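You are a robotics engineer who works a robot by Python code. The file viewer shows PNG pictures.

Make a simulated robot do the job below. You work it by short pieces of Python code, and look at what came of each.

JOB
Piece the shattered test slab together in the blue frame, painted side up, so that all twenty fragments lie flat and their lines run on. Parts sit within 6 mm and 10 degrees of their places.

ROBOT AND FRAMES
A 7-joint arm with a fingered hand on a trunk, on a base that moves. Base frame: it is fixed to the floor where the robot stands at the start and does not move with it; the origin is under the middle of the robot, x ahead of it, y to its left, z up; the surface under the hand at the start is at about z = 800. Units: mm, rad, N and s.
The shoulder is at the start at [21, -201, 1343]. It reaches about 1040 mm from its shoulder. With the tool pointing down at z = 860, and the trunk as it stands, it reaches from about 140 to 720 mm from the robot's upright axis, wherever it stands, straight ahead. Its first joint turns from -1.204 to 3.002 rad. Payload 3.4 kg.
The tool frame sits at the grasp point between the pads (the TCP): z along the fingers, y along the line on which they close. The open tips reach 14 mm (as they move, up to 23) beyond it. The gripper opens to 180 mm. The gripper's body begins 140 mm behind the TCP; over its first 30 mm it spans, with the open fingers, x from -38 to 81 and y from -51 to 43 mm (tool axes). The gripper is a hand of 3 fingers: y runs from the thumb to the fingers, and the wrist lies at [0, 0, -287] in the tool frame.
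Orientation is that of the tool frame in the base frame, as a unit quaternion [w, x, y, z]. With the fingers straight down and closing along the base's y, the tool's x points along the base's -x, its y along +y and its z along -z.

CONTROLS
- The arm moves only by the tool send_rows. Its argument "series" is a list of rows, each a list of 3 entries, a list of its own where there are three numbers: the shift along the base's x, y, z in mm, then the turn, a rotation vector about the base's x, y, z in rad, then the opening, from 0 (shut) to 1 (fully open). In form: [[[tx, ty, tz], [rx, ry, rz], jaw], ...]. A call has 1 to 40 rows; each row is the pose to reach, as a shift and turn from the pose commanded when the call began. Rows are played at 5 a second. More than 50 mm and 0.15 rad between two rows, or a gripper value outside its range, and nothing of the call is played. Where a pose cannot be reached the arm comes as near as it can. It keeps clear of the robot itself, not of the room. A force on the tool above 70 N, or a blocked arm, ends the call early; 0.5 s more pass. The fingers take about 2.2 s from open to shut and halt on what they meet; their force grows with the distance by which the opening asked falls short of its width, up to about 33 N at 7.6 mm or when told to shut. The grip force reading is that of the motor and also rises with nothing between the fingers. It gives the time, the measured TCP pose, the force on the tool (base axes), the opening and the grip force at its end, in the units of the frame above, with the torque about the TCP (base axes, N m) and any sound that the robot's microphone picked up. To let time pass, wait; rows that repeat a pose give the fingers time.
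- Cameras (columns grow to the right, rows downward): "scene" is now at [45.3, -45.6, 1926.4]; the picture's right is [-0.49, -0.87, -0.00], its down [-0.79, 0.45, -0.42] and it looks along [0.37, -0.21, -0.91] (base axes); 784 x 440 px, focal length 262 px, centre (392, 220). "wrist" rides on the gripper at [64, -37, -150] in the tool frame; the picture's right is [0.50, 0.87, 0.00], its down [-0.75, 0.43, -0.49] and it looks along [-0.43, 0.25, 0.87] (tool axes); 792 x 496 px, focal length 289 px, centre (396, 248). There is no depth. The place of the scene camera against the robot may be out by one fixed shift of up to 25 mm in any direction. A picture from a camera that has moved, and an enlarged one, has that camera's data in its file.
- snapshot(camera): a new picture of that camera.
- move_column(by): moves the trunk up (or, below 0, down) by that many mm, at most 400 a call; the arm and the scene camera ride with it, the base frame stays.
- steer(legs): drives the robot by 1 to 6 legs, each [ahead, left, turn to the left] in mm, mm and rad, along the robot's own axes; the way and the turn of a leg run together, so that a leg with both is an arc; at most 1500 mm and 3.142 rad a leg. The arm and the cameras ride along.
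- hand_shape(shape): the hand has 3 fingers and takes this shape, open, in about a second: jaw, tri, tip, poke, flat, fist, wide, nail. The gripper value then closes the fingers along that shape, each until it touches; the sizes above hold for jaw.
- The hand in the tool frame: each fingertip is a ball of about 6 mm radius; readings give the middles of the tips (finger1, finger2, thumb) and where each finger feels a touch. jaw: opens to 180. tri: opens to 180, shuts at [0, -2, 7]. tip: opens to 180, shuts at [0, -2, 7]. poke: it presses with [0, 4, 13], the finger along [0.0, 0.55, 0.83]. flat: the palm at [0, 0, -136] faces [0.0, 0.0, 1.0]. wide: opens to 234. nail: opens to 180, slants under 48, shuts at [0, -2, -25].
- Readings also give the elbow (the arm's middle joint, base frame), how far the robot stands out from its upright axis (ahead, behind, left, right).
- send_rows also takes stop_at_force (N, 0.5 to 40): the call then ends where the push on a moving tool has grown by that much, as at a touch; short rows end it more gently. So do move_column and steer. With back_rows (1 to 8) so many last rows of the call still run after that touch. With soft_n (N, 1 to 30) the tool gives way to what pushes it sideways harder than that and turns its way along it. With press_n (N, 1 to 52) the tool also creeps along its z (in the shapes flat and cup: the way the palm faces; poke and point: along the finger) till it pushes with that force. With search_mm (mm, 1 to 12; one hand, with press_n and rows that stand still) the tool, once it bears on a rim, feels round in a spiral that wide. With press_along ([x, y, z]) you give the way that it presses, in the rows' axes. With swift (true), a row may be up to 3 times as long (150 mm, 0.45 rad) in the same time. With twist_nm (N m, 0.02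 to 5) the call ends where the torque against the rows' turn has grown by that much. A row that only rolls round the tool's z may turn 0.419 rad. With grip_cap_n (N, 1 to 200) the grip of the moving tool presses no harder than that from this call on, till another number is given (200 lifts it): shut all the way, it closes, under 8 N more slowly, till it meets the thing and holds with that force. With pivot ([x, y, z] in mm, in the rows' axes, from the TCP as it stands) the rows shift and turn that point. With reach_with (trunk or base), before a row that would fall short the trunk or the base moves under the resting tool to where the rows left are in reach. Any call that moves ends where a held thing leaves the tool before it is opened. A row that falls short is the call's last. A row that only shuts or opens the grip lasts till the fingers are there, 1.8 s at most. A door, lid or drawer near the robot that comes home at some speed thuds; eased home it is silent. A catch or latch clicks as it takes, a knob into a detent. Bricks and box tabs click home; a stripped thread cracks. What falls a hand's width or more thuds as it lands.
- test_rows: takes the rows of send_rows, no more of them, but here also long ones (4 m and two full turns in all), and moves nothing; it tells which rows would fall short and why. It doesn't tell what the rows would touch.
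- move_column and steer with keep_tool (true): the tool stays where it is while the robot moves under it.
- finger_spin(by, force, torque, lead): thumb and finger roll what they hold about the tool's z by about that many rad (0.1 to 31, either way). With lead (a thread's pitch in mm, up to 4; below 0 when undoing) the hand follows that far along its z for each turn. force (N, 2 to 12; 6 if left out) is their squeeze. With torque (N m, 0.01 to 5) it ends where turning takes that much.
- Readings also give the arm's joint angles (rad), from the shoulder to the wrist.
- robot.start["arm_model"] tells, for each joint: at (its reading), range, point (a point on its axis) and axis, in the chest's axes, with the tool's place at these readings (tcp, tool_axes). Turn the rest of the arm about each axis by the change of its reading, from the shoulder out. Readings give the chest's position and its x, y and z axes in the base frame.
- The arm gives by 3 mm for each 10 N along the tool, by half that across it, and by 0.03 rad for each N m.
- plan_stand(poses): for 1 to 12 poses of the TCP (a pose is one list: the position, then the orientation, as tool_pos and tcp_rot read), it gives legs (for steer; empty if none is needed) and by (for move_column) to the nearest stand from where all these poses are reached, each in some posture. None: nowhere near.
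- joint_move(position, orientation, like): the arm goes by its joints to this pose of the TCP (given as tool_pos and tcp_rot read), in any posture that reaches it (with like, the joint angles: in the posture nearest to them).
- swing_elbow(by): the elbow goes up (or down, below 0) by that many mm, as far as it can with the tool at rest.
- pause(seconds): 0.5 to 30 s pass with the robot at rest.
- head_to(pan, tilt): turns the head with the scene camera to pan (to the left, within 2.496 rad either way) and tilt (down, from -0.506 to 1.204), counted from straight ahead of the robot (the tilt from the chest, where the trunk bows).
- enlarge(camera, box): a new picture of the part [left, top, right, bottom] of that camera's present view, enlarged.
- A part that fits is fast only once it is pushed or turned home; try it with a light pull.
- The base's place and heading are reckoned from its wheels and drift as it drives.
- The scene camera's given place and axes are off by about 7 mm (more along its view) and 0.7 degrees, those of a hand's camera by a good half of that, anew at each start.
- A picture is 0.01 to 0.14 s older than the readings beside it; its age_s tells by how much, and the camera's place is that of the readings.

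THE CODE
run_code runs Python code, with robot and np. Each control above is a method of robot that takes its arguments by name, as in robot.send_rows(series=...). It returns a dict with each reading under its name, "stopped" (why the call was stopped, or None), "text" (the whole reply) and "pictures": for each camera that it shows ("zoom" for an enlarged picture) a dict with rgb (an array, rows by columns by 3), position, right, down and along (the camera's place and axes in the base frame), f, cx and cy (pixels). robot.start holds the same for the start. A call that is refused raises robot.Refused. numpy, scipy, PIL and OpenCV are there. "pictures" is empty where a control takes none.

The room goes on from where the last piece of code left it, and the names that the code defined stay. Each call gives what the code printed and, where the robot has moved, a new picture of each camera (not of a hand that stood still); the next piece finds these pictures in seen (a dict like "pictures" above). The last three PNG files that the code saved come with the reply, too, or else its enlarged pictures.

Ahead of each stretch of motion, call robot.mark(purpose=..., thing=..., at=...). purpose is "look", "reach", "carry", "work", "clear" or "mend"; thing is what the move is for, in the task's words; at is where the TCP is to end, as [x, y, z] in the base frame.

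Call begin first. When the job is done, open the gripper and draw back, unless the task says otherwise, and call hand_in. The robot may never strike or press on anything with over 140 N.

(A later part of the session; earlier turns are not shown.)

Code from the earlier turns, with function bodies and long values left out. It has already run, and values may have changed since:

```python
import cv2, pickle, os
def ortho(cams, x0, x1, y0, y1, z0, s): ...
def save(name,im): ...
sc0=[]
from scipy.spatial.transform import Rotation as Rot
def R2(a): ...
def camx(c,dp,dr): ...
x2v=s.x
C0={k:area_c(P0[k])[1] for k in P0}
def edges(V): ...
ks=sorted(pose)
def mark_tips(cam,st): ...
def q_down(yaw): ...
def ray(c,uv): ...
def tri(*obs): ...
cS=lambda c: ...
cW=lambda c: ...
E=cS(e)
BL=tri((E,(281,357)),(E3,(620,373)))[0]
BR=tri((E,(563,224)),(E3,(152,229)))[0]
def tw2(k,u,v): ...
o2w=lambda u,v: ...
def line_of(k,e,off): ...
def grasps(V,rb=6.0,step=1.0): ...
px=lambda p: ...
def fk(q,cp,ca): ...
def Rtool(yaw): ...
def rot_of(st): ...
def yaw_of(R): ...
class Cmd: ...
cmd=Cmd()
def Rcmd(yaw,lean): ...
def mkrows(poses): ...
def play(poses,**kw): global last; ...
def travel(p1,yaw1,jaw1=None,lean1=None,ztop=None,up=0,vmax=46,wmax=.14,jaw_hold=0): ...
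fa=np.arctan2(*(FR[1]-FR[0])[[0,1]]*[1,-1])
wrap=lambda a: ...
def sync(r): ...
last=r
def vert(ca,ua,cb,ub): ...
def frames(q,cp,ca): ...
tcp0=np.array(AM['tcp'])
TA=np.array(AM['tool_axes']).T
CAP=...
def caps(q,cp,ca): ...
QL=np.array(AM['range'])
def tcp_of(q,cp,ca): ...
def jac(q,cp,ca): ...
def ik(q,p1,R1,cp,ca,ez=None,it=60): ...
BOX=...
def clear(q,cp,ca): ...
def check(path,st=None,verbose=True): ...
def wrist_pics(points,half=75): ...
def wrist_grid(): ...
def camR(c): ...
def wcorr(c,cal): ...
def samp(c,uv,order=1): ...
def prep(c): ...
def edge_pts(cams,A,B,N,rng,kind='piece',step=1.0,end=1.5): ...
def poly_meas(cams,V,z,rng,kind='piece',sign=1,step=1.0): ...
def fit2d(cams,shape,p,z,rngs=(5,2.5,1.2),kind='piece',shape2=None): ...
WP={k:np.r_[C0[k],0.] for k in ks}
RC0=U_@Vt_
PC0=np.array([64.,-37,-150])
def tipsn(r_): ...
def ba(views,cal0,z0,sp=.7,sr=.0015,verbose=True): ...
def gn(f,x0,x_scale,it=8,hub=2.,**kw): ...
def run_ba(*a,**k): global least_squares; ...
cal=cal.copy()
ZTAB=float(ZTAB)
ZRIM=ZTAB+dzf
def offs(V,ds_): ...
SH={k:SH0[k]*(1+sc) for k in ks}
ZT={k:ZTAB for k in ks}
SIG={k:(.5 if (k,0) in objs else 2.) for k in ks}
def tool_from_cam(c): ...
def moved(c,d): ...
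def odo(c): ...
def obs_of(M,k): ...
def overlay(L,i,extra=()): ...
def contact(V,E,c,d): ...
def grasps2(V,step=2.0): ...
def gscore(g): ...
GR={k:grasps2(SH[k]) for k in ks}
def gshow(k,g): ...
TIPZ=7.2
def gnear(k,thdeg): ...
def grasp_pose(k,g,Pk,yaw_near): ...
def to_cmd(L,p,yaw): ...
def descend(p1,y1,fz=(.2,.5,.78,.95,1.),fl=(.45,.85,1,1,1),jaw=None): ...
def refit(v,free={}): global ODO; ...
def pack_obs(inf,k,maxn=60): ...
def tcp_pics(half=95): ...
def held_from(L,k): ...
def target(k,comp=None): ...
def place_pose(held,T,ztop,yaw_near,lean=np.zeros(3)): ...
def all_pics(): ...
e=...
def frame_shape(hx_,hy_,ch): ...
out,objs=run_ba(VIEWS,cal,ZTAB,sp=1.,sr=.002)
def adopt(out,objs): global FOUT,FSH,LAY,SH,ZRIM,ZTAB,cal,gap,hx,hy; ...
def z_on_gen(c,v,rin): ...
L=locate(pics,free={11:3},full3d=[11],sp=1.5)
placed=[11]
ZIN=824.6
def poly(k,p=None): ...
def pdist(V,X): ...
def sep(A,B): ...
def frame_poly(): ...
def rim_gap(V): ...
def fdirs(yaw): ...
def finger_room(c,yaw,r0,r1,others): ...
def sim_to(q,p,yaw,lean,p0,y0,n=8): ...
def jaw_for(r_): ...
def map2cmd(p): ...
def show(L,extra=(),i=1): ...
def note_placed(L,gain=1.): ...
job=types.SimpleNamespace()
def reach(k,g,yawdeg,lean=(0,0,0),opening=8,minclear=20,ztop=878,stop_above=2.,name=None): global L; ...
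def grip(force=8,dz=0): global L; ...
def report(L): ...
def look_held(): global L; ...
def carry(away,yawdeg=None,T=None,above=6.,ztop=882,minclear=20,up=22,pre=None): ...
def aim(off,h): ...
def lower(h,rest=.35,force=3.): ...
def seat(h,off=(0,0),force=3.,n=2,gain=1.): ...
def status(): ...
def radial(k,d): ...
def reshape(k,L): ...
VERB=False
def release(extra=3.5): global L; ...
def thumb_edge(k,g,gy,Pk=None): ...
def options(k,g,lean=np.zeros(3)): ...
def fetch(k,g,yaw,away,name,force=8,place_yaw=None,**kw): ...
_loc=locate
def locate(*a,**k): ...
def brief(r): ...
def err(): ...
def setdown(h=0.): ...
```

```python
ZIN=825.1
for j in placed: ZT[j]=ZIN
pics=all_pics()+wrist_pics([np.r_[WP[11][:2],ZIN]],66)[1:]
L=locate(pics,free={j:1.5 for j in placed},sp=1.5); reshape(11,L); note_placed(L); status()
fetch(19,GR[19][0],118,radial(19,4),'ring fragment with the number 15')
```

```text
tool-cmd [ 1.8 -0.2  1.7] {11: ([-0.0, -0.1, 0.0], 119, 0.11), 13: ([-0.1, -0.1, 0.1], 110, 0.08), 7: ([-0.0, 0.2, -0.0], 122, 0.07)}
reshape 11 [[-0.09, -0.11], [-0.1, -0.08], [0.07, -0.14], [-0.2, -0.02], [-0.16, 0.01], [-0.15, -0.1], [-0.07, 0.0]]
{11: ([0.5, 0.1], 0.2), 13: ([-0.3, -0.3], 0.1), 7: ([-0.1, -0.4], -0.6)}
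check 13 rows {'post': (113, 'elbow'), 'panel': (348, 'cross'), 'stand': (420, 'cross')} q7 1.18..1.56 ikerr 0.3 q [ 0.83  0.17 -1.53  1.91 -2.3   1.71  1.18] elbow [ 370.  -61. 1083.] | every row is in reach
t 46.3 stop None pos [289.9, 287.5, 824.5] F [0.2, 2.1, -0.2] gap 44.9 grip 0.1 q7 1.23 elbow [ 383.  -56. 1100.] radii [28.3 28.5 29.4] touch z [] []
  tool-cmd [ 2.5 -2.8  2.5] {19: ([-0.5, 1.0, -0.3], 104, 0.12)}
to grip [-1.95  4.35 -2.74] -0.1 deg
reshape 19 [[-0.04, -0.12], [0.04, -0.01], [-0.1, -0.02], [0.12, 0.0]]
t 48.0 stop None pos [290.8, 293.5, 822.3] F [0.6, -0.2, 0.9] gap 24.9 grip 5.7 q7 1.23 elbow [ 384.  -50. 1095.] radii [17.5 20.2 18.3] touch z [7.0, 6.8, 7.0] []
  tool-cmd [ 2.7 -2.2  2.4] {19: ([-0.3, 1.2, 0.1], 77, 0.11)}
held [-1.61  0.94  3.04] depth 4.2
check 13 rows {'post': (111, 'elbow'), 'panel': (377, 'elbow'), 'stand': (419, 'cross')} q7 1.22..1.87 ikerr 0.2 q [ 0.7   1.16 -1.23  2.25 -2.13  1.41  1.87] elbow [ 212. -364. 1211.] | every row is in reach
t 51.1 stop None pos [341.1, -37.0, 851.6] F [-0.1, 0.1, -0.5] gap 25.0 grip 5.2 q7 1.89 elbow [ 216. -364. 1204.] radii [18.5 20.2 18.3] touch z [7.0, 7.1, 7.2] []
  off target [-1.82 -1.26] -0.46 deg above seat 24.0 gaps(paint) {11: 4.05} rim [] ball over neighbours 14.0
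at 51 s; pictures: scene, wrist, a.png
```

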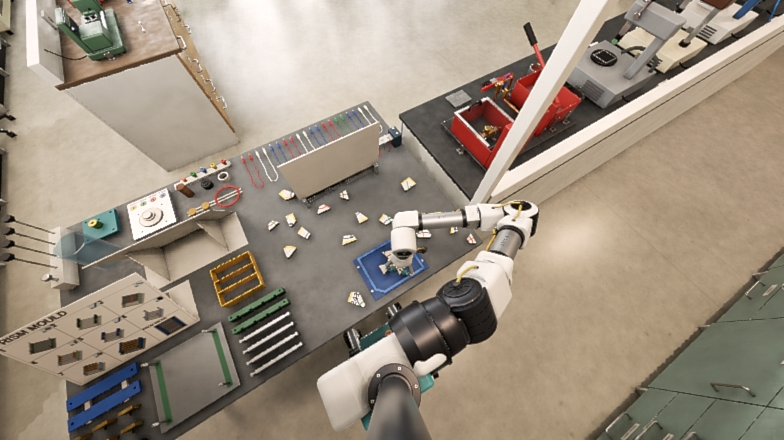

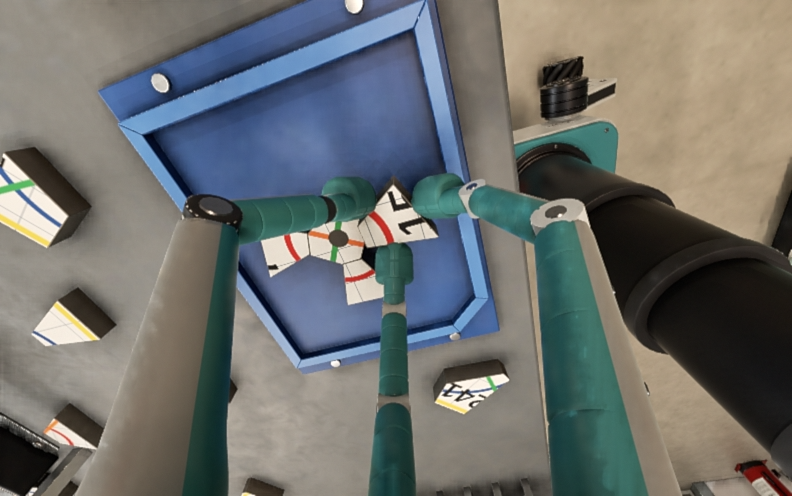

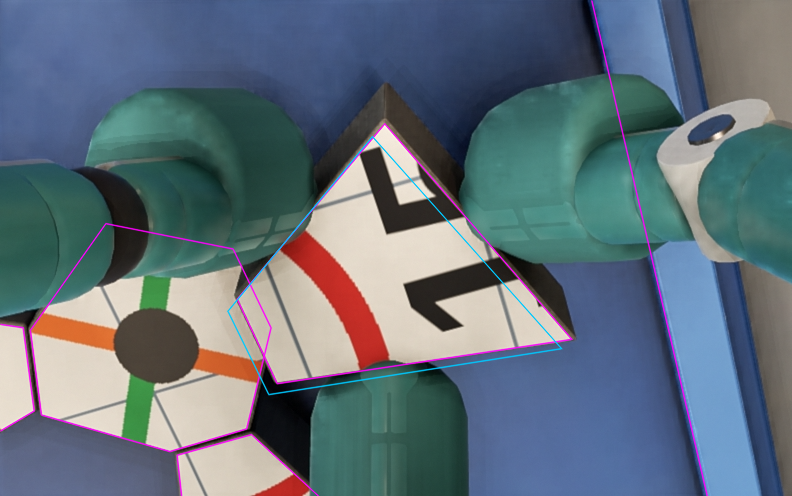

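```python
job.away=radial(19,3); setdown()
options(17,GR[17][0])
```

```text
t 53.0 stop None pos [341.5, -37.1, 831.0] F [0.3, 0.4, -0.6] gap 25.0 grip 6.0 q7 1.87 elbow [ 216. -358. 1196.] radii [18.5 20.2 18.3] touch z [6.6, 7.0, 6.8] []
  off target [-0.99  0.18] 0.09 deg above seat 1.8 gaps(paint) {11: 3.23} rim [] ball over neighbours -8.1
shift [ 0.99 -0.18 -2.03]
t 53.7 stop None pos [343.4, -37.8, 828.1] F [0.2, -0.3, 0.6] gap 25.4 grip 5.7 q7 1.87 elbow [ 217. -357. 1194.] radii [18.3 20.2 18.3] touch z [6.7, 6.9, 7.4] []
  off target [-0.32 -0.22] 0.28 deg above seat 0.3 gaps(paint) {11: 2.59} rim [] ball over neighbours -9.6
t 54.9 stop None pos [343.7, -38.0, 827.8] F [-0.6, 0.9, -0.3] gap 38.4 grip 0.1 q7 1.86 elbow [ 217. -357. 1194.] radii [26.9 25.4 25.5] touch z [] []
  on release moved [ 0.42 -0.39  0.39] tilt [0.2 0.1]
  off target [ 0.1 -0.6] 0.67 deg above seat 0.1 gaps(paint) {11: 2.16} rim [] ball over neighbours -10.5
{11: ([0.9, 0.5], -0.1), 13: ([-0.1, 0.0], -0.0), 7: ([0.2, -0.2], -0.7), 19: ([0.5, -0.5], 0.7)}
17 (0, 2, 1) th 24 r 20.7 mg [ 7.   4.  24.2] dev [-1. -2.  3.] c [-0.6  3.2] score 5
  pick yaw 114 (turn 69) f1,f2,thumb on [1, 2, 0] q7 -0.45 ik 0 (3, 'post', 'cam') | place yaw -6 q7 2.77 (34, 'post', 'cam')
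  pick yaw 234 (turn 189) f1,f2,thumb on [0, 1, 2] q7 -2.54 ik 0 (36, 'post', 'cross') | place yaw 114 q7 0.70 (35, 'post', 'cross')
  room at pick [22.7 73.4 74.3] at place [-20.7  16.9 -19.7]
at 55 s; pictures: scene, wrist, a.png
```

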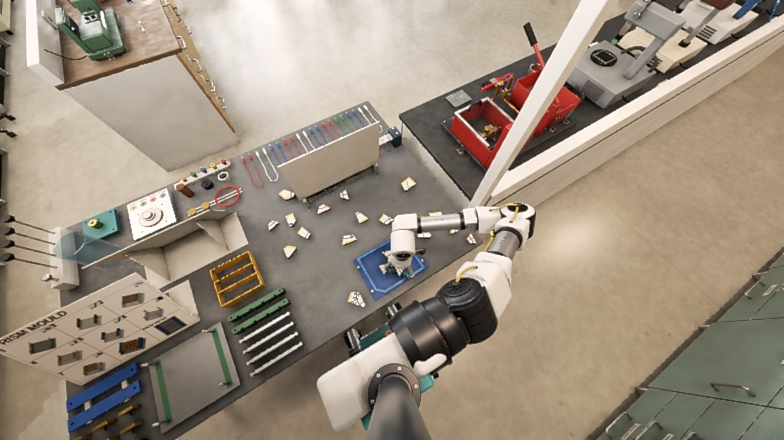

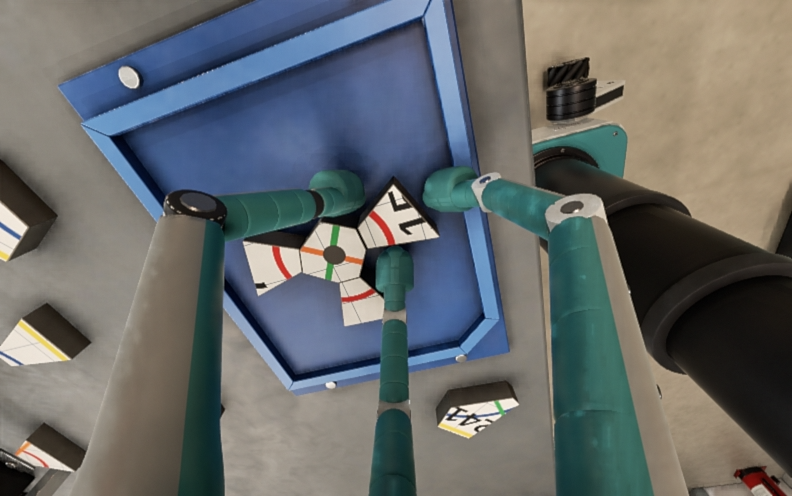

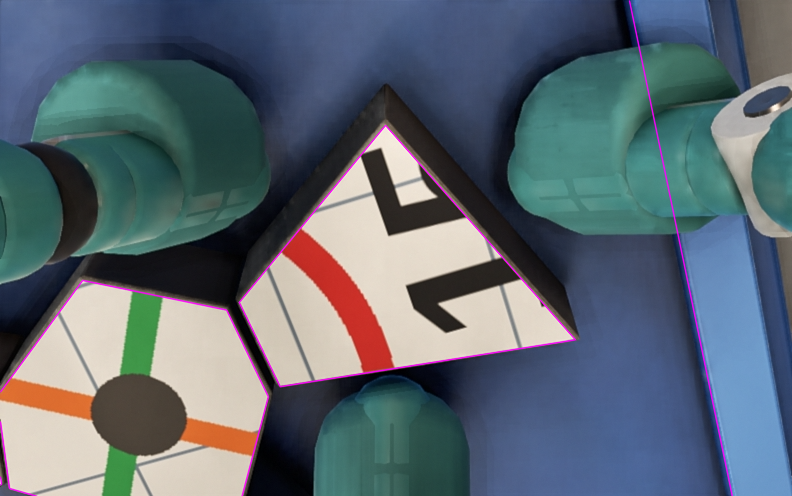

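```python
s1=robot.enlarge(camera='scene',box=[255,105,405,225])['pictures']['zoom']; save('a.png',cv2.resize(s1['rgb'],None,fx=1.7,fy=1.7,interpolation=cv2.INTER_CUBIC))
# panel corners again, in the present map: scale about the old wrist camera
A_=np.array([np.r_[C0[j],1] for j in ks]); B_=np.array([(Pm_[:2]) for Pm_ in [dict(zip([o[0] for o in objs],out[7])).get(j,WP[j]) for j in ks]]); Tm=np.linalg.lstsq(A_,B_,rcond=None)[0]
bl,br=np.r_[BL[:2],1]@Tm,np.r_[BR[:2],1]@Tm; print(bl,br)
for k_ in (4,3,2,1,20): 
    n=np.array([-(br-bl)[1],(br-bl)[0]]); n/=np.linalg.norm(n); print(k_,np.round(WP[k_],1),'to panel face',round((bl-WP[k_][:2])@n,1))
BOX['panel']=(np.r_[(bl+br)/2+[3,0],995],np.array([4,216,130]),np.arctan2((br-bl)[0],-(br-bl)[1]))
# knuckle radius from the wrist picture
full=robot.snapshot(camera='wrist')['pictures']['wrist']; Rc=RC0@Rot.from_rotvec(cal[3:]).as_matrix(); pcam=PC0+RC0@cal[:3]
for nm,uv,a in (('thumb knuckle',(192,203),270),('f1 knuckle',(577,208),30)):
    d=Rc@np.array([(uv[0]-396)/289.3,(uv[1]-248)/289.3,1]); u=np.array([np.cos(np.radians(a)),np.sin(np.radians(a)),0]); n=np.cross(u,[0,0,1]); sg=np.sign(pcam@n); t=(sg*8-pcam@n)/(d@n); X=pcam+t*d; print(nm,X@u,X[2])
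for k_ in (4,3):
    for ln in (0,4,7): print('lean',ln); options(k_,GR[k_][0],np.radians([0,-ln,0]))
```

```text
[841.300125   214.15727961] [ 857.92403172 -205.99618392]
4 [795.4  14.3  -0. ] to panel face 53.8
3 [775.6 132.6   0. ] to panel face 68.9
2 [795.  284.7   0. ] to panel face 43.5
1 [810.9 367.4   0. ] to panel face 24.3
20 [933.6 256.6   0. ] to panel face -93.9
thumb knuckle 66.44409835017464 -75.85252963121624
f1 knuckle 62.83291844517282 -75.01596198476219
lean 0
4 (0, 2, 1) th 14 r 22.1 mg [ 7.1  8.7 25.5] dev [ 5. -2. -5.] c [2.  2.2] score 7
  pick yaw 104 (turn 59) f1,f2,thumb on [1, 2, 0] q7 -0.25 ik 55 (-23, 'panel', 'cam') | place yaw 94 q7 0.38 (15, 'panel', 'f270')
  pick yaw 224 (turn 179) f1,f2,thumb on [0, 1, 2] q7 -2.43 ik 124 (-12, 'panel', 'f30') | place yaw 214 q7 -1.16 (15, 'panel', 'f30')
  room at pick [87.  98.7 47.7] at place [  1.5  18.2 -23. ]
lean 4
4 (0, 2, 1) th 14 r 22.1 mg [ 7.1  8.7 25.5] dev [ 5. -2. -5.] c [2.  2.2] score 7
  pick yaw 104 (turn 59) f1,f2,thumb on [1, 2, 0] q7 -0.10 ik 0 (-16, 'panel', 'cam') | place yaw 94 q7 0.99 (21, 'panel', 'f270')
  pick yaw 224 (turn 179) f1,f2,thumb on [0, 1, 2] q7 -2.19 ik 0 (-12, 'panel', 'f30') | place yaw 214 q7 -1.05 (21, 'panel', 'f30')
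  room at pick [87.  98.7 47.7] at place [  1.5  18.2 -23. ]
lean 7
4 (0, 2, 1) th 14 r 22.1 mg [ 7.1  8.7 25.5] dev [ 5. -2. -5.] c [2.  2.2] score 7
  pick yaw 104 (turn 59) f1,f2,thumb on [1, 2, 0] q7 -0.01 ik 0 (-12, 'panel', 'f270') | place yaw 94 q7 1.04 (25, 'panel', 'f270')
  pick yaw 224 (turn 179) f1,f2,thumb on [0, 1, 2] q7 -2.09 ik 0 (-12, 'panel', 'f30') | place yaw 214 q7 -0.99 (25, 'panel', 'f30')
  room at pick [87.  98.7 47.7] at place [  1.5  18.2 -23. ]
lean 0
3 (3, 2, 1) th 56 r 23.7 mg [ 5.9 32.2  8.2] dev [ 3. -3. -3.] c [ 4.2 -0.9] score 5
  pick yaw 26 (turn -19) f1,f2,thumb on [2, 3, 1] q7 1.27 ik 64 (10, 'panel', 'f150') | place yaw 152 q7 -0.30 (50, 'panel', 'f270')
  pick yaw 146 (turn 101) f1,f2,thumb on [1, 2, 3] q7 -0.85 ik 7 (-24, 'panel', 'cam') | place yaw 272 q7 -2.22 (7, 'panel', 'cam')
  room at pick [91.7 51.4 95.8] at place [  0.5 -21.2  23.4]
lean 4
3 (3, 2, 1) th 56 r 23.7 mg [ 5.9 32.2  8.2] dev [ 3. -3. -3.] c [ 4.2 -0.9] score 5
  pick yaw 26 (turn -19) f1,f2,thumb on [2, 3, 1] q7 1.42 ik 0 (11, 'panel', 'f150') | place yaw 152 q7 -0.04 (55, 'panel', 'cross')
  pick yaw 146 (turn 101) f1,f2,thumb on [1, 2, 3] q7 -0.66 ik 0 (-24, 'panel', 'cam') | place yaw 272 q7 -2.08 (18, 'panel', 'cam')
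  room at pick [91.7 51.4 95.8] at place [  0.5 -21.2  23.4]
lean 7
3 (3, 2, 1) th 56 r 23.7 mg [ 5.9 32.2  8.2] dev [ 3. -3. -3.] c [ 4.2 -0.9] score 5
  pick yaw 26 (turn -19) f1,f2,thumb on [2, 3, 1] q7 1.51 ik 0 (15, 'panel', 'f150') | place yaw 152 q7 0.01 (59, 'panel', 'f270')
  pick yaw 146 (turn 101) f1,f2,thumb on [1, 2, 3] q7 -0.56 ik 0 (-21, 'panel', 'cam') | place yaw 272 q7 -2.02 (27, 'panel', 'cam')
  room at pick [91.7 51.4 95.8] at place [  0.5 -21.2  23.4]
at 55 s; pictures: a.png
```

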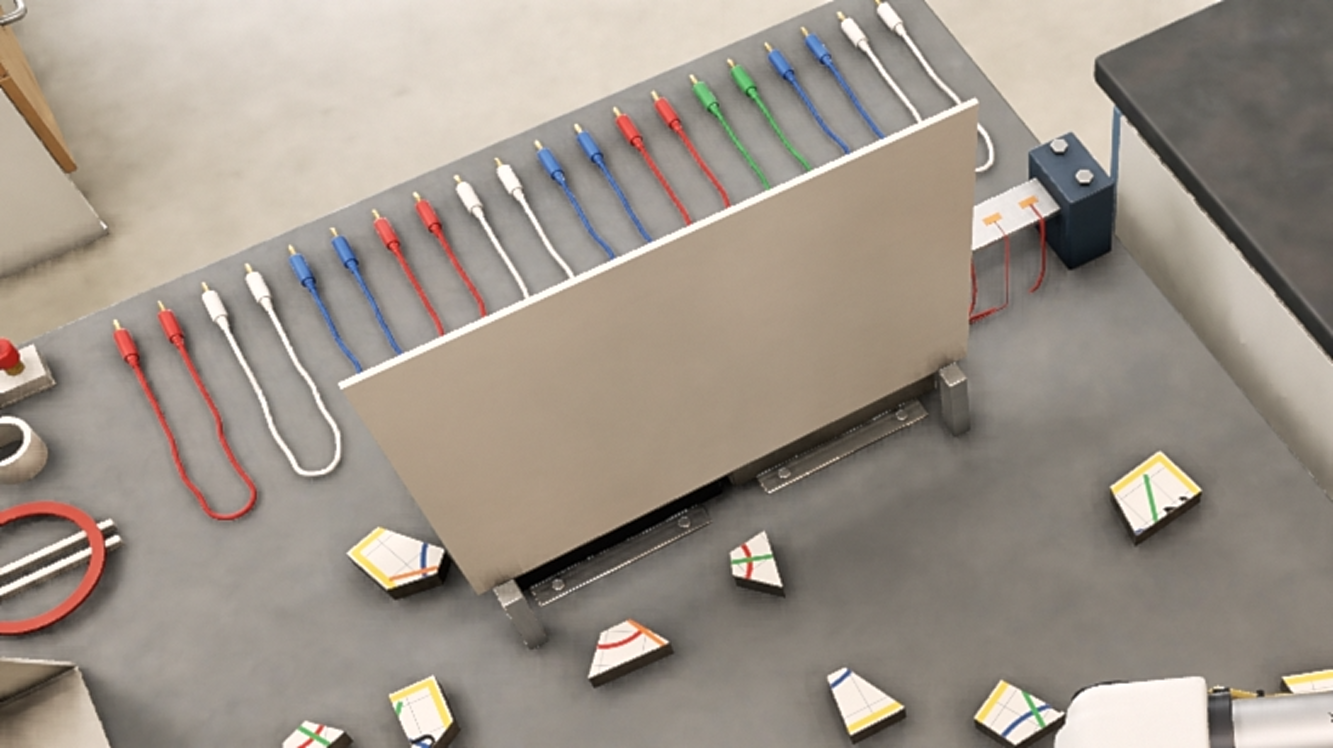

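```python
def scene_fix(cams,c0=None,keys_=None):
    """correct a scene camera against the mapped fragments"""
    base=[prep(c) for c in cams]; d=np.r_[x2v[:3],x2v[3:6]] if c0 is None else np.array(c0)
    keys_=keys_ or [j for j in ks if j not in placed]
    for rngs in ((9,6,3),(3,2)):
        cs=[moved(c,d) for c in base]; ob={}
        for j in keys_:
            p,inf=fit2d(cs,SH[j],WP[j],ZT[j],rngs)
            if inf['n']>60 and inf['rms']<.3 and inf['cond']>2.5: ob[j]=obs_of(inf['M'],j)
        def f(x):
            c=moved(base[0],x); r=[]
            for j,o in ob.items():
                D=o['ray']@camR(c).T; X=c['position']+D*((ZT[j]-c['position'][2])/D[:,2])[:,None]; r.append((((X[:,:2]-WP[j][:2])@R2(WP[j][2]))*o['n']).sum(1)-o['d']-.3)
            return np.r_[np.concatenate(r),x[:3]/15,x[3:]/.012]
        s=gn(f,d,np.r_[1,1,1,.001,.001,.001],hub=.5); d=s.x
    print('scene fix',np.round(d,4),list(ob),'rms',np.std(s.fun).round(2)); return d
def scene_grid(lefts=(250,365),tops=(165,220,275)):
    return [robot.enlarge(camera='scene',box=[l,t,l+130,t+73])['pictures']['zoom'] for t in tops for l in lefts]
sg=scene_grid(); d1=scene_fix(sg); d0=scene_fix(sc0,keys_=[j for j in ks if j not in placed])
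a0=moved(e if isinstance(e,dict) else E,d0) if isinstance(e,dict) else None
E0=moved(camx(E,-x2v[:3],-x2v[3:6]),d0); S1=moved(s1,d1)
for n,a,b in [('TL',(166.5,248.5),(341,387)),('TR',(533,91),(977,104)),('BL',(281,357),(478,594)),('BR',(563,224),(967,352))]:
    print(n,tri((E0,a),(S1,np.array(b)/1.7)))
p20,inf=fit2d([moved(c,d1) for c in sg],SH[20],WP[20],ZTAB,(8,4,2)); print(p20,WP[20],inf['n'],inf['rms'],inf['ne'])
im=ortho([moved(c,d1) for c in sg],700,1020,-20,420,ZTAB,2.5); save('a.png',im)
```

```text
scene fix [ 4.24000e-02  1.65725e+01 -1.76917e+01 -1.58000e-02 -6.40000e-03
  2.00000e-04] [1, 2, 3, 4, 5, 6, 8, 9, 10, 14, 15, 17, 18, 20] rms 0.23
scene fix [ 2.42600e-01  1.66214e+01 -1.50449e+01 -1.40000e-02 -4.90000e-03
  2.80000e-03] [1, 2, 3, 4, 5, 6, 8, 9, 10, 12, 14, 15, 16, 17, 18, 20] rms 0.26
TL (array([ 802.81617314,  210.97849349, 1156.17687671]), np.float64(0.6072182095602324))
TR (array([ 813.00983057, -203.90919304, 1164.19274094]), np.float64(0.1985589397313616))
BL (array([822.31317438, 207.83694629, 892.018619  ]), np.float64(0.8196601478540146))
BR (array([ 854.91242041, -206.10122941,  874.19977211]), np.float64(0.9442818370513851))
[9.33423428e+02 2.56641650e+02 1.90955010e-03] [933.57939435 256.64402135   0.        ] 189 0.15 5
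at 55 s; pictures: a.png
```

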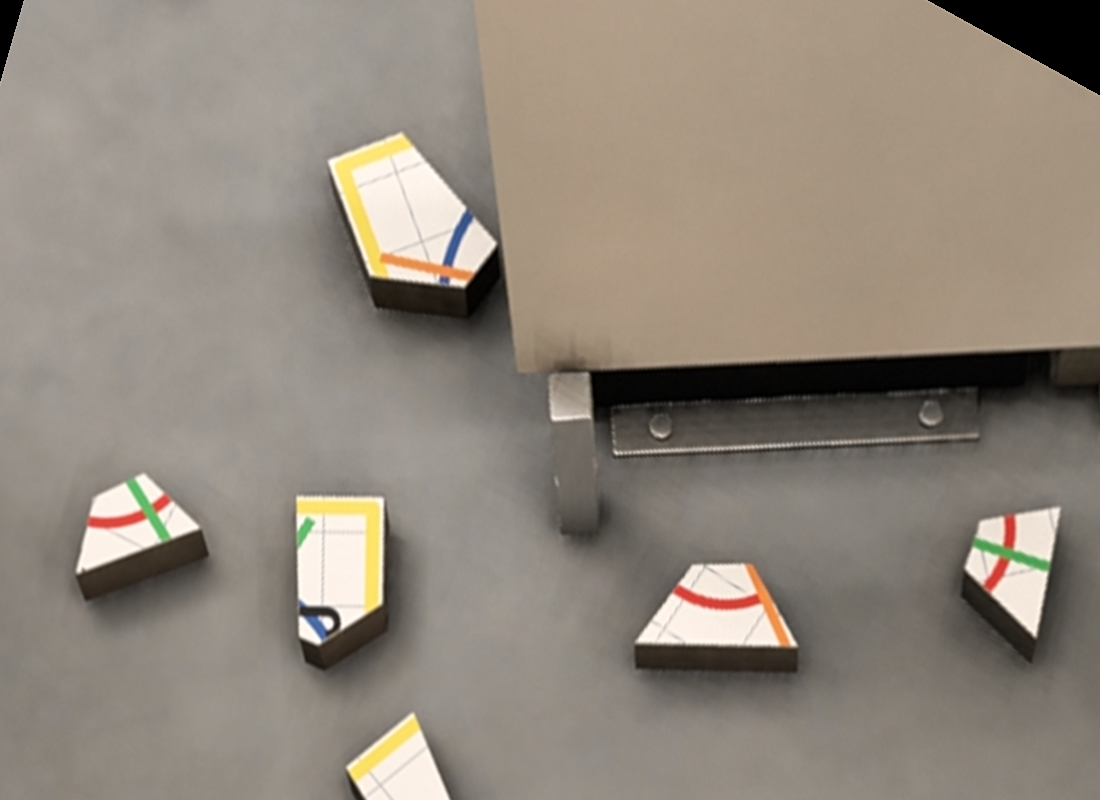

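```python
KN=lambda r_:np.interp(r_,[6,26,35,46,70,96],[54,66,70,75,81,84])
def caps(q,cp,ca,r_=30):
    F=frames(q,cp,ca); out=[(n,F[i][0]@a+F[i][1],F[i][0]@b+F[i][1],rr) for n,i,a,b,rr in CAP if n[0]!='f' or n[1]=='o']
    R,t=F[6]; T_=lambda v:R@(tcp0+TA@v)+t
    for a in (30,150,270):
        d=np.array([np.cos(np.radians(a)),np.sin(np.radians(a)),0]); kn=T_(d*KN(r_)+[0,0,-75])
        out+=[('f%d'%a,T_(d*40+[0,0,-145]),kn,9),('m%d'%a,kn,T_(d*(r_+4)+[0,0,-35]),9)]
    return out
CAP=[(n,i,a,b,{'cross':46,'wrist':45,'palm':50}.get(n,r_)) for n,i,a,b,r_ in CAP]
def mkbox(c,h,yaw,pitch=0): return (np.array(c,float),np.array(h,float),(Rot.from_euler('z',yaw)*Rot.from_euler('y',pitch)).as_matrix())
BOX={'post':mkbox([424,-485,1000],[31,33,1000],fa),'panel':mkbox([831,3,1016],[4,212,150],.036,-np.radians(8)),'legL':mkbox([838,190,840],[14,9,42],.036),'stand':mkbox([885,730,980],[100,235,180],fa),'crate':mkbox([655,580,840],[92,100,40],fa)}
def clear(q,cp,ca,r_=30):
    C=caps(q,cp,ca,r_); f=np.linspace(0,1,12)[:,None]; P=np.array([A+f*(B-A) for n,A,B,rr in C]); rs=np.array([c[3] for c in C]); out={}
    for bn,(c,h,R) in BOX.items():
        d=np.linalg.norm(np.maximum(np.abs((P-c)@R)-h,0),axis=2).min(1)-rs; i=d.argmin(); out[bn]=(round(d[i]),C[i][0])
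    return out
def check(path,st=None,verbose=True):
    st=st or last; q=np.array(st['joint angles']); cp,ca=np.array(st['chest position']),np.array(st['chest axes']); worst={}; q7=[]; mer=0
    for p,yaw,lean,j in path:
        q,er,el=ik(q,p,Rcmd(yaw,lean).as_matrix(),cp,ca); mer=max(mer,er); q7.append(q[6])
        for b,v in clear(q,cp,ca,j*90+6).items():
            if b not in worst or v<worst[b]: worst[b]=v
    t=robot.test_rows(series=mkrows(path))['text'].split('\n')[0]
    if verbose: print('check',len(path),'rows',{b:v for b,v in worst.items() if v[0]<80},'q7 %.2f..%.2f'%(min(q7),max(q7)),'ikerr %.1f'%mer,'|',t)
    return min(v[0] for v in worst.values()),t.startswith('every row')
def stand(x,y,h,dz=0):
    R=Rot.from_euler('z',h).as_matrix(); return R@[3,-8,0]+[x,y,1342+dz],(R@np.array([[1,0,-.007],[0,1,.005],[.007,-.005,1]]).T).T
TASKS={'16':([389,-348,823],242,30),'15':([480,-312,823],176,37),'12':([702,-290,823],168,42),'1':([814,368,823],168,30),'2':([800,284,823],178,35),'3':([762,132,823],26,42),'4':([748,12,823],224,78),'20':([930,322,823],0,96),'F':([387,-25,836],150,30),'F2':([330,50,836],150,30),'18':([332,177,823],150,37)}
def eval_stand(x,y,h,dz=0,ez=None,names=None):
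    cp,ca=stand(x,y,np.radians(h),dz); q0_=np.array([.8,1.05,-1.25,2.0,-2.05,1.45,0]); p0,R0=tcp_of(q0_,cp,ca); res={}
    for n in names or TASKS:
        p,yw,r_=TASKS[n]; q=q0_.copy(); p=np.array(p,float); y0=yaw_of(Rot.from_matrix(R0))
        for f in (.25,.5,.75,1): q,er,el=ik(q,p0+f*(p-p0),Rtool(y0+f*wrap(np.radians(yw)-y0)).as_matrix(),cp,ca,None,25)
        if ez is not None and er<2: q,er,el=ik(q,p,Rtool(np.radians(yw)).as_matrix(),cp,ca,el[2]+ez,40)
        cl=clear(q,cp,ca,r_); b=min(cl,key=cl.get); res[n]='%d%s'%(cl[b][0],cl[b][1][:5]) if er<2 else 'X%d'%er
    return res
for x,y,h in [(90,300,15),(90,330,30),(100,380,45),(110,440,45),(110,400,60),(110,460,60),(110,350,75),(110,420,75),(110,380,90),(110,560,45),(110,560,60)]:
    print(x,y,h,eval_stand(x,y,h))
```

```text
90 300 15 {'16': '16cross', '15': '30cross', '12': '55cam', '1': '35fore2', '2': '-37fore2', '3': '-26cross', '4': '0cross', '20': 'X137', 'F': '157fore1', 'F2': '155upper', '18': '193upper'}
90 330 30 {'16': '28cross', '15': '42cross', '12': '55cam', '1': '11fore2', '2': '-38fore2', '3': '-31cross', '4': '0cross', '20': 'X29', 'F': '208elbow', 'F2': '204upper', '18': '232upper'}
100 380 45 {'16': 'X164', '15': '91palm', '12': 'X191', '1': '-3fore2', '2': '-37fore2', '3': '-26cross', '4': '6f30', '20': '-34fore2', 'F': '310cross', 'F2': '298elbow', '18': 'X43'}
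110 440 45 {'16': 'X283', '15': '91palm', '12': 'X402', '1': '1fore2', '2': '-38fore2', '3': '-14cross', '4': '6f30', '20': '-33fore2', 'F': '310cross', 'F2': '352fore1', '18': 'X46'}
110 400 60 {'16': 'X342', '15': 'X294', '12': 'X171', '1': '6fore2', '2': '-38fore2', '3': '-2cross', '4': '6f30', '20': '-5fore2', 'F': 'X8', 'F2': 'X159', '18': 'X189'}
110 460 60 {'16': 'X399', '15': 'X389', '12': 'X127', '1': '21fore2', '2': '-38fore2', '3': '1cross', '4': '6f30', '20': '1fore2', 'F': 'X58', 'F2': 'X79', '18': 'X267'}
110 350 75 {'16': 'X310', '15': 'X348', '12': 'X433', '1': '32fore2', '2': '-35fore2', '3': '-15cross', '4': '-42cross', '20': '27fore2', 'F': 'X460', 'F2': 'X405', '18': 'X241'}
110 420 75 {'16': 'X308', '15': 'X420', '12': 'X568', '1': '39fore2', '2': '-39cross', '3': '-3cross', '4': '-43cross', '20': '28fore2', 'F': 'X499', 'F2': 'X454', '18': 'X331'}
110 380 90 {'16': 'X272', '15': 'X389', '12': 'X730', '1': '43fore2', '2': '-39cross', '3': '-40cross', '4': 'X190', '20': '19fore2', 'F': 'X484', 'F2': 'X383', '18': 'X333'}
110 560 45 {'16': 'X549', '15': 'X147', '12': 'X857', '1': '23fore2', '2': '-37cross', '3': '1cross', '4': '6f30', '20': '-4fore2', 'F': '310cross', 'F2': '364cross', '18': '302f270'}
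110 560 60 {'16': 'X730', '15': 'X677', '12': 'X630', '1': '39fore2', '2': '-41cross', '3': '1cross', '4': '5f30', '20': '21fore2', 'F': 'X154', 'F2': 'X136', '18': 'X144'}
at 55 s; pictures: none, as the robot has not moved
```

```python
def ik(q,p1,R1,cp,ca,ez=None,it=60):
    q=np.array(q,float); lo,hi=QL[:,0]+.04,QL[:,1]-.04; lo[6],hi[6]=-9,9
    for _ in range(it):
        p,R,J,el,Je=jac(q,cp,ca); e=np.r_[p1-p,300*Rot.from_matrix(R1@R.T).as_rotvec()]
        if np.linalg.norm(e)<.3 and (ez is None or abs(ez-el[2])<3): break
        free=np.ones(7,bool)
        for _k in range(3):
            Jf=J*free; Ji=Jf.T@np.linalg.inv(Jf@Jf.T+25*np.eye(6)); dq=Ji@e
            if ez is not None:
                nv=(np.eye(7)*free-Ji@Jf)@(Je*free); nn=np.linalg.norm(nv)
                if nn>20: dq=dq+nv/nn*np.clip((ez-el[2])/nn,-.06,.06)*(1 if _<it-6 else 0)
            bad=((q<=lo)&(dq<0))|((q>=hi)&(dq>0))
            if not (bad&free).any(): break
            free&=~bad
        dq*=min(1,.15/max(1e-9,np.abs(dq).max())); q=np.clip(q+dq,lo,hi)
    return q,np.linalg.norm(e[:6]),el
TASKS={'17':([313,-382,823],234,30),'16':([389,-348,823],242,30),'15':([480,-312,823],176,37),'12':([702,-290,823],168,42),'1':([814,368,823],168,30),'2':([800,284,823],298,35),'3':([760,132,823],26,42),'4':([748,12,823],224,78),'20':([928,257,823],172,38),'F':([387,-25,836],150,30),'F2':([330,50,836],150,30),'F3':([330,-100,836],150,30),'18':([332,177,823],150,37),'6':([654,340,823],176,33)}
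def eval_stand(x,y,h,dz=0,ez=None,names=None,flip=True,ret=False):
    cp,ca=stand(x,y,np.radians(h),dz); q0_=np.array([.8,1.05,-1.25,2.0,-2.05,1.45,0]); p0,R0=tcp_of(q0_,cp,ca); res={}; qs={}
    if flip: q0_=ik(q0_*[1,1,1,1,1,-1,1]+[0,0,0,0,np.pi,0,np.pi],p0,R0,cp,ca)[0]
    for n in names or TASKS:
        p,yw,r_=TASKS[n]; q=q0_.copy(); p=np.array(p,float); y0=yaw_of(Rot.from_matrix(R0))
        for f in np.arange(1,9)/8: q,er,el=ik(q,p0+f*(p-p0),Rtool(y0+f*wrap(np.radians(yw)-y0)).as_matrix(),cp,ca,None,25)
        if ez is not None and er<2: q,er,el=ik(q,p,Rtool(np.radians(yw)).as_matrix(),cp,ca,el[2]+ez,40)
        cl=clear(q,cp,ca,r_); b=min(cl,key=cl.get); res[n]='%d%s'%(cl[b][0],cl[b][1][:5]) if er<2 else 'X%d'%er; qs[n]=(np.round(q,2),np.round(el))
    return (res,qs) if ret else res
for x,y,h in [(65,174,0),(100,300,15),(110,330,30),(110,400,30),(110,340,40),(110,380,40),(110,420,40),(110,360,50),(110,420,50)]:
    print(x,y,h,eval_stand(x,y,h))
print(eval_stand(110,380,40,ret=True)[1])
```

```text
65 174 0 {'17': '56palm', '16': '29f150', '15': '91palm', '12': '55cam', '1': 'X132', '2': 'X68', '3': '3cross', '4': '6f30', '20': 'X168', 'F': '127elbow', 'F2': '268elbow', 'F3': '287f30', '18': '200upper', '6': '64f270'}
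100 300 15 {'17': '56palm', '16': '29f150', '15': '91palm', '12': '55cam', '1': '42cross', '2': '21palm', '3': '3cross', '4': '6f30', '20': 'X49', 'F': '172elbow', 'F2': 'X21', 'F3': '168fore1', '18': '302f270', '6': '64f270'}
110 330 30 {'17': '56palm', '16': '29f150', '15': '91palm', '12': '55cam', '1': '49f270', '2': '21palm', '3': '3cross', '4': '6f30', '20': '-5fore2', 'F': 'X5', 'F2': 'X44', 'F3': '230fore1', '18': 'X36', '6': '64f270'}
110 400 30 {'17': '56palm', '16': '29f150', '15': '91palm', '12': '45cross', '1': '49f270', '2': '21palm', '3': '3cross', '4': '6f30', '20': '2fore2', 'F': '332cam', 'F2': 'X21', 'F3': '257cross', '18': 'X43', '6': '64f270'}
110 340 40 {'17': '56palm', '16': '29f150', '15': '53cross', '12': '49cross', '1': '49f270', '2': '21palm', '3': '3cross', '4': '6f30', '20': '-22fore2', 'F': '332cam', 'F2': 'X49', 'F3': '248cross', '18': 'X55', '6': '64f270'}
110 380 40 {'17': '56palm', '16': '29f150', '15': '51cross', '12': '37cross', '1': '49f270', '2': '21palm', '3': '3cross', '4': '6f30', '20': '-17fore2', 'F': '317cross', 'F2': 'X31', 'F3': '287f30', '18': 'X59', '6': '64f270'}
110 420 40 {'17': '56palm', '16': '29f150', '15': '55cross', '12': 'X5', '1': '49f270', '2': '21palm', '3': '3cross', '4': '6f30', '20': '-10fore2', 'F': '323cross', 'F2': 'X10', 'F3': '287f30', '18': 'X54', '6': '64f270'}
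110 360 50 {'17': '56palm', '16': '29f150', '15': '91palm', '12': '55cam', '1': '49f270', '2': '21palm', '3': '3cross', '4': '6f30', '20': '-30fore2', 'F': '332cam', 'F2': 'X43', 'F3': '287f30', '18': 'X68', '6': '64f270'}
110 420 50 {'17': '56cross', '16': '29f150', '15': '91palm', '12': 'X18', '1': '49f270', '2': '21palm', '3': '3cross', '4': '6f30', '20': '-16fore2', 'F': '332cam', 'F2': 'X10', 'F3': '287f30', '18': 'X60', '6': '64f270'}
{'17': (array([-1.03,  0.32,  1.43,  1.32,  1.06, -1.49, -0.12]), array([ 120.,  -72., 1155.])), '16': (array([-1.08,  0.38,  1.29,  1.43,  1.13, -1.43, -0.04]), array([ 135.,  -89., 1173.])), '15': (array([ 1.36,  2.24, -2.53,  1.14, -0.72,  0.71,  3.9 ]), array([ 286., -148., 1363.])), '12': (array([ 0.73,  1.56, -2.02,  0.7 ,  2.79, -0.9 ,  1.14]), array([ 511.,  -51., 1308.])), '1': (array([ 0.85,  1.07, -1.18,  1.56,  1.24, -1.31,  2.94]), array([ 590.,   94., 1212.])), '2': (array([ 0.9 ,  1.28, -1.36,  1.68,  1.32, -1.16,  0.64]), array([ 574.,   34., 1259.])), '3': (array([ 0.49,  1.59, -1.15,  1.8 ,  1.41, -0.93,  5.23]), array([ 520.,  -44., 1328.])), '4': (array([ 0.56,  1.72, -1.37,  1.7 ,  1.62, -0.75,  1.48]), array([ 496.,  -64., 1368.])), '20': (array([ 0.94,  1.01, -1.16,  1.03,  1.36, -1.29,  2.38]), array([ 602.,  122., 1216.])), 'F': (array([-0.23,  1.97, -1.69,  2.12, -1.21, -0.37,  5.5 ]), array([ 510.,  -29., 1458.])), 'F2': (array([-0.51, -0.36,  1.15,  2.47,  0.37, -1.97,  1.77]), array([  54.,  210., 1014.])), 'F3': (array([-0.62, -0.19,  1.42,  2.28,  0.63, -1.92,  1.64]), array([  60.,  128., 1027.])), '18': (array([-0.69, -0.36,  0.4 ,  2.47, -0.03, -1.79,  2.25]), array([  14.,  197., 1043.])), '6': (array([ 0.67,  1.31, -1.25,  2.12,  1.07, -1.22,  3.2 ]), array([ 556.,   13., 1248.]))}
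at 55 s; pictures: none, as the robot has not moved
```

```python
def sweep(x,y,h,p,yw,r_,dz=0,lean=(0,0,0),nst=26,step=.08):
    cp,ca=stand(x,y,np.radians(h),dz); q=np.array([.8,1.05,-1.25,2.0,-2.05,1.45,0]); p0,R0=tcp_of(q,cp,ca); p=np.array(p,float); y0=yaw_of(Rot.from_matrix(R0))
    b=np.array([x,y,0]); a0=np.arctan2(*(p0-b)[1::-1]); a1=a0+wrap(np.arctan2(*(p-b)[1::-1])-a0); r0,r1=np.linalg.norm((p0-b)[:2]),np.linalg.norm((p-b)[:2])
    for f in np.arange(1,9)/8:
        a=a0+f*(a1-a0); rr=r0+f*(r1-r0); R1=Rcmd(y0+f*wrap(np.radians(yw)-y0),f*np.radians(lean)).as_matrix()
        q,er,el=ik(q,np.array([x+rr*np.cos(a),y+rr*np.sin(a),p0[2]+f*(p[2]-p0[2])]),R1,cp,ca,None,30)
    if er>2: return 'X%d'%er
    def rec(q,el): cl=clear(q,cp,ca,r_); b=min(cl,key=cl.get); return (int(el[2]),cl[b][0],cl[b][1][:5])
    out=[rec(q,el)]
    for sg in (1,-1):
        qq=q.copy(); prev=None
        for i in range(nst):
            _,_,J,el,Je=jac(qq,cp,ca); nv=np.linalg.svd(J)[2][-1]; nv*=np.sign(nv@Je)*sg if prev is None else np.sign(nv@prev); prev=nv
            q2=qq+step*nv
            if (q2[:6]<QL[:6,0]+.05).any() or (q2[:6]>QL[:6,1]-.05).any(): break
            qq,er,el=ik(q2,p,R1,cp,ca,None,10)
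            if i%4==3: out.append(rec(qq,el)) if sg>0 else out.insert(0,rec(qq,el))
        if sg>0: d0_=out[0]
    return d0_,out
for st_ in [(110,440,35),(110,520,35),(110,600,35),(110,480,45),(110,560,45)]:
    print(st_); 
    print('  20',sweep(*st_,[915,325,823],0,96)); print('  F',sweep(*st_,[387,-25,836],150,30)[0],' F20',sweep(*st_,[455,-95,836],150,30)[0],' 2',sweep(*st_,[745,330,823],0,96)[0])
print(robot.test_rows(series=[[[(930-cmd.p[0]),(325-cmd.p[1]),0],[0,0,0],.5]])['text'])
```

```text
(110, 440, 35)
  20 ((1200, -24, 'fore2'), [(1141, -5, 'fore2'), (1156, -13, 'fore2'), (1171, -19, 'fore2'), (1186, -22, 'fore2'), (1200, -24, 'fore2'), (1214, -25, 'fore2'), (1227, -28, 'fore2'), (1239, -27, 'fore2'), (1252, -22, 'fore2'), (1265, -14, 'fore2'), (1277, -9, 'fore2')])
  F (1473, 308, 'fore1')  F20 (1448, 248, 'cross')  2 (1218, 19, 'fore2')
(110, 520, 35)
  20 ((1207, -11, 'fore2'), [(1149, 4, 'fore2'), (1164, -1, 'fore2'), (1179, -5, 'fore2'), (1193, -9, 'fore2'), (1207, -11, 'fore2'), (1220, -12, 'fore2'), (1232, -12, 'fore2'), (1245, -11, 'fore2'), (1257, -9, 'fore2'), (1269, -5, 'fore2'), (1281, 1, 'fore2')])
  F (1453, 324, 'cross')  F20 (1424, 259, 'cross')  2 (1259, 21, 'cross')
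(110, 600, 35)
  20 ((1215, 8, 'fore2'), [(1154, 20, 'fore2'), (1167, 16, 'fore2'), (1181, 13, 'fore2'), (1193, 11, 'fore2'), (1204, 9, 'fore2'), (1215, 8, 'fore2'), (1225, 8, 'fore2'), (1234, 8, 'fore2'), (1244, 9, 'fore2'), (1253, 11, 'fore2'), (1264, 13, 'fore2'), (1274, 16, 'fore2')])
  F (1426, 332, 'cam')  F20 (1393, 267, 'cam')  2 (1297, 18, 'cross')
(110, 480, 45)
  20 ((1243, -29, 'fore2'), [(1133, -8, 'fore2'), (1154, -17, 'fore2'), (1175, -22, 'fore2'), (1195, -25, 'fore2'), (1213, -27, 'fore2'), (1229, -30, 'fore2'), (1243, -29, 'fore2'), (1257, -23, 'fore2'), (1270, -16, 'fore2'), (1282, -10, 'fore2'), (1295, -4, 'fore2'), (1308, 3, 'fore2')])
  F (1456, 321, 'cross')  F20 (1428, 256, 'cross')  2 (1315, 18, 'fore2')
(110, 560, 45)
  20 ((1252, -8, 'fore2'), [(1153, 3, 'fore2'), (1173, -2, 'fore2'), (1193, -6, 'fore2'), (1210, -8, 'fore2'), (1226, -9, 'fore2'), (1240, -9, 'fore2'), (1252, -8, 'fore2'), (1263, -6, 'fore2'), (1273, -3, 'fore2'), (1283, 0, 'fore2'), (1294, 5, 'fore2'), (1305, 11, 'fore2')])
  F (1433, 331, 'cam')  F20 (1396, 267, 'cam')  2 (1346, 19, 'cross')
would fall short: row 1 (row 1: joint 4 at its end (1 is at the shoulder); short by 208.0 mm and 0.0 rad; no clear posture reaches the last pose from here; it does with the base 200.0 mm ahead and 0.0 to the left and the trunk moved by -300.0; with reach_with the robot looks for a place from which the rows are in reach)
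fingertips at the last pose, as now bent (base frame): [[905.0, 319.0, 821.0], [936.0, 351.0, 822.0], [949.0, 308.0, 822.0]]
at 55 s; pictures: scene, wrist
```

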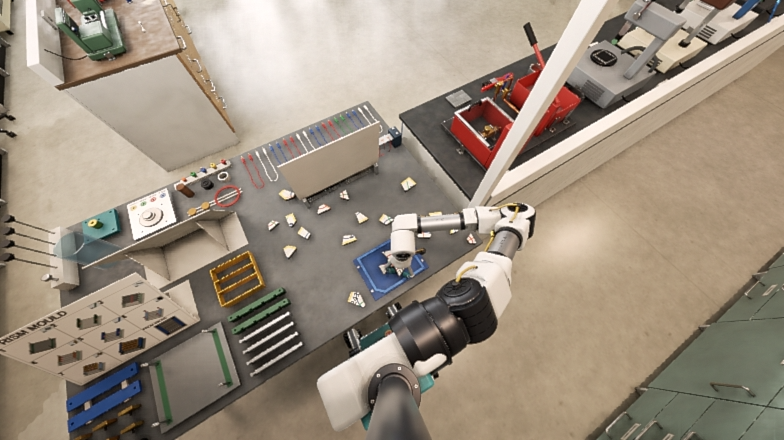

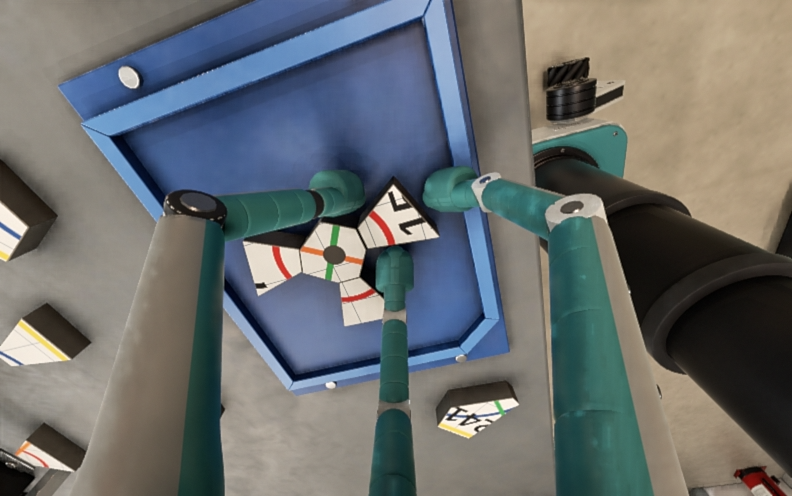

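```python
fetch(17,GR[17][0],234,radial(17,5),'ring fragment with the orange line')
```

```text
check 33 rows {'post': (36, 'cross')} q7 -2.54..1.86 ikerr 0.3 | every row is in reach
t 62.3 stop None pos [308.4, -383.5, 825.1] F [0.2, -0.4, -0.4] gap 45.2 grip 0.0 q7 -2.50 elbow [  68. -408. 1376.] radii [29.2 28.6 29.3] touch z [] []
  tool-cmd [0.3 1.5 3.2] {17: ([-1.4, -0.0, -0.3], 110, 0.11)}
to grip [-0.61 -0.97 -3.4 ] -0.1 deg
reshape 17 [[0.0, 0.03], [-0.07, 0.04], [-0.03, -0.05], [0.03, -0.04]]
t 63.9 stop None pos [307.1, -383.4, 822.2] F [0.3, 0.1, 0.4] gap 25.9 grip 5.2 q7 -2.51 elbow [  69. -410. 1379.] radii [21.2 20.  17. ] touch z [6.2, 7.3, 6.8] []
  tool-cmd [0.7 1.2 3. ] {17: ([2.2, -1.5, 0.0], 90, 0.14)}
held [-2.2   4.56  3.03] depth 4.2
check 20 rows {'post': (36, 'cross')} q7 -2.54..0.71 ikerr 0.2 | every row is in reach
t 68.5 stop None pos [356.2, -4.9, 853.2] F [-0.6, -0.1, -0.1] gap 25.0 grip 5.5 q7 0.73 elbow [ 252. -335. 1177.] radii [20.6 20.5 17.2] touch z [7.2, 6.9, 7.1] []
  off target [-3.02  1.92] -1.40 deg above seat 24.0 gaps(paint) {11: 4.93, 7: 2.68, 19: 3.6} rim [] ball over neighbours 13.9
at 68 s; pictures: scene, wrist, a.png
```

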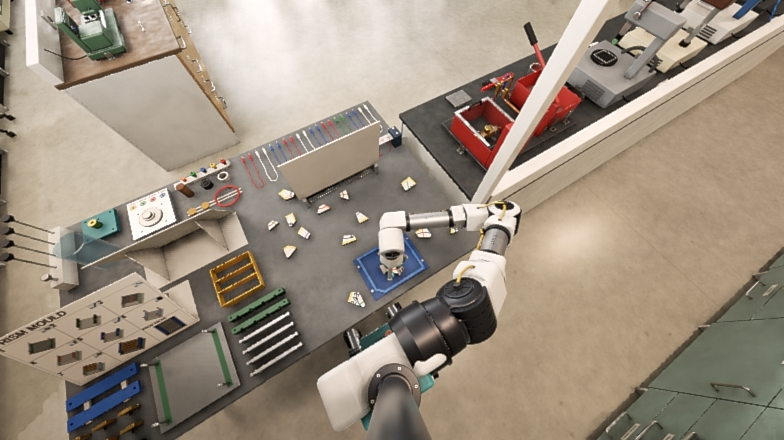

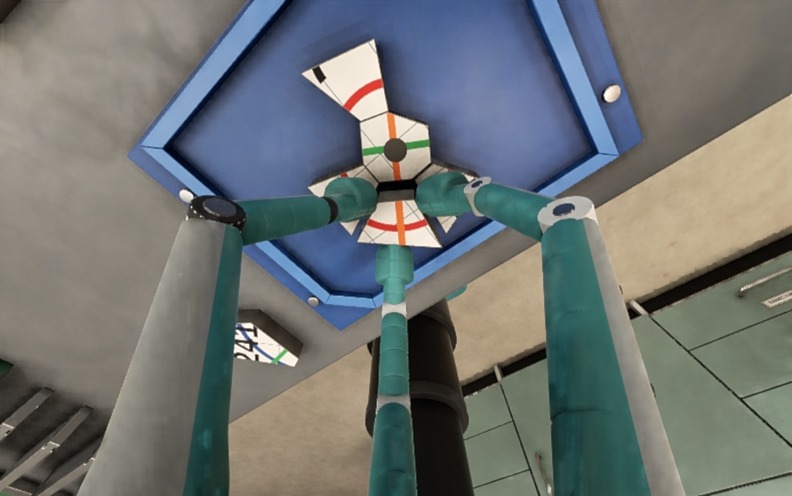

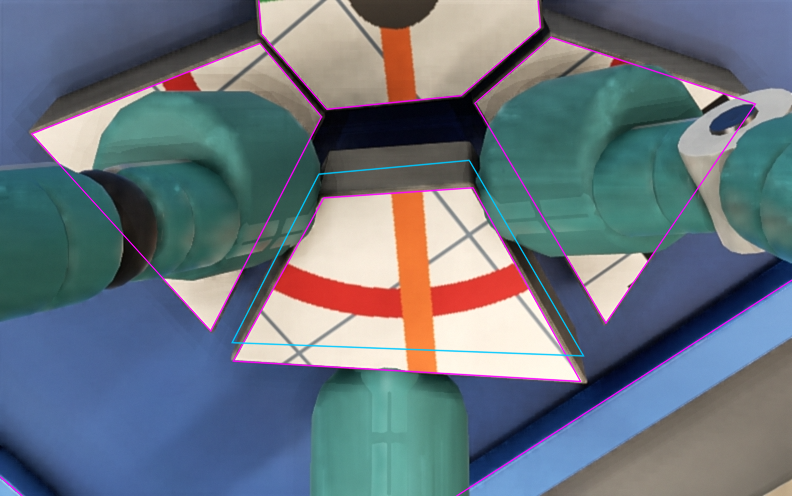

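```python
def hball():
    # height above seat at which the lowest ball over a neighbour just touches it
    V=poly(job.k,L['P'][job.k]); hs=[]; c=L['p'][:2]+(job.T-L['P'][job.k])[:2]
    for t,d in zip(np.array(last['fingertips']),fdirs(L['yaw'])):
        r_=np.linalg.norm(t[:2]); zb=(L['R']@np.r_[t[:2],TIPZ])[2]+L['p'][2]-6
        room=min([99]+[pdist(poly(j),c+np.array([r_+6,r_+13])[:,None]*d).min()-12 for j in placed])
        rim=pdist(frame_poly(),c+np.array([r_,r_+7])[:,None]*d).max()+6
        over=L['Z'][job.k]-zb
        hs.append(over if room<1.5 else (over-(ZIN-ZRIM) if rim>-1 else -9))
    return hs
print(np.round(hball(),1)); h=max(hball())
lower(h+2.5,rest=.3)
if not last['stopped']: seat(h+1.5)
```

```text
[ 9.9 -9.  10. ]
t 70.0 stop None pos [359.4, -4.2, 841.8] F [0.4, -0.5, -0.2] gap 25.0 grip 6.2 q7 0.69 elbow [ 246. -336. 1179.] radii [20.6 20.5 17.2] touch z [7.4, 7.4, 7.0] []
  off target [-1.24  0.73] 0.19 deg above seat 12.1 gaps(paint) {11: 3.12, 7: 1.76, 19: 3.11} rim [] ball over neighbours 2.1
shift [ 1.24 -0.75 -0.54]
t 70.7 stop None pos [360.6, -5.7, 840.3] F [1.3, -1.1, -1.1] gap 25.0 grip 5.4 q7 0.68 elbow [ 246. -337. 1173.] radii [20.6 20.5 16.9] touch z [7.5, 7.0, 7.0] []
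  off target [-0.3   0.92] 0.08 deg above seat 11.8 gaps(paint) {11: 2.31, 7: 0.85, 19: 3.2} rim [] ball over neighbours 1.9
at 71 s; pictures: scene, wrist, a.png
```

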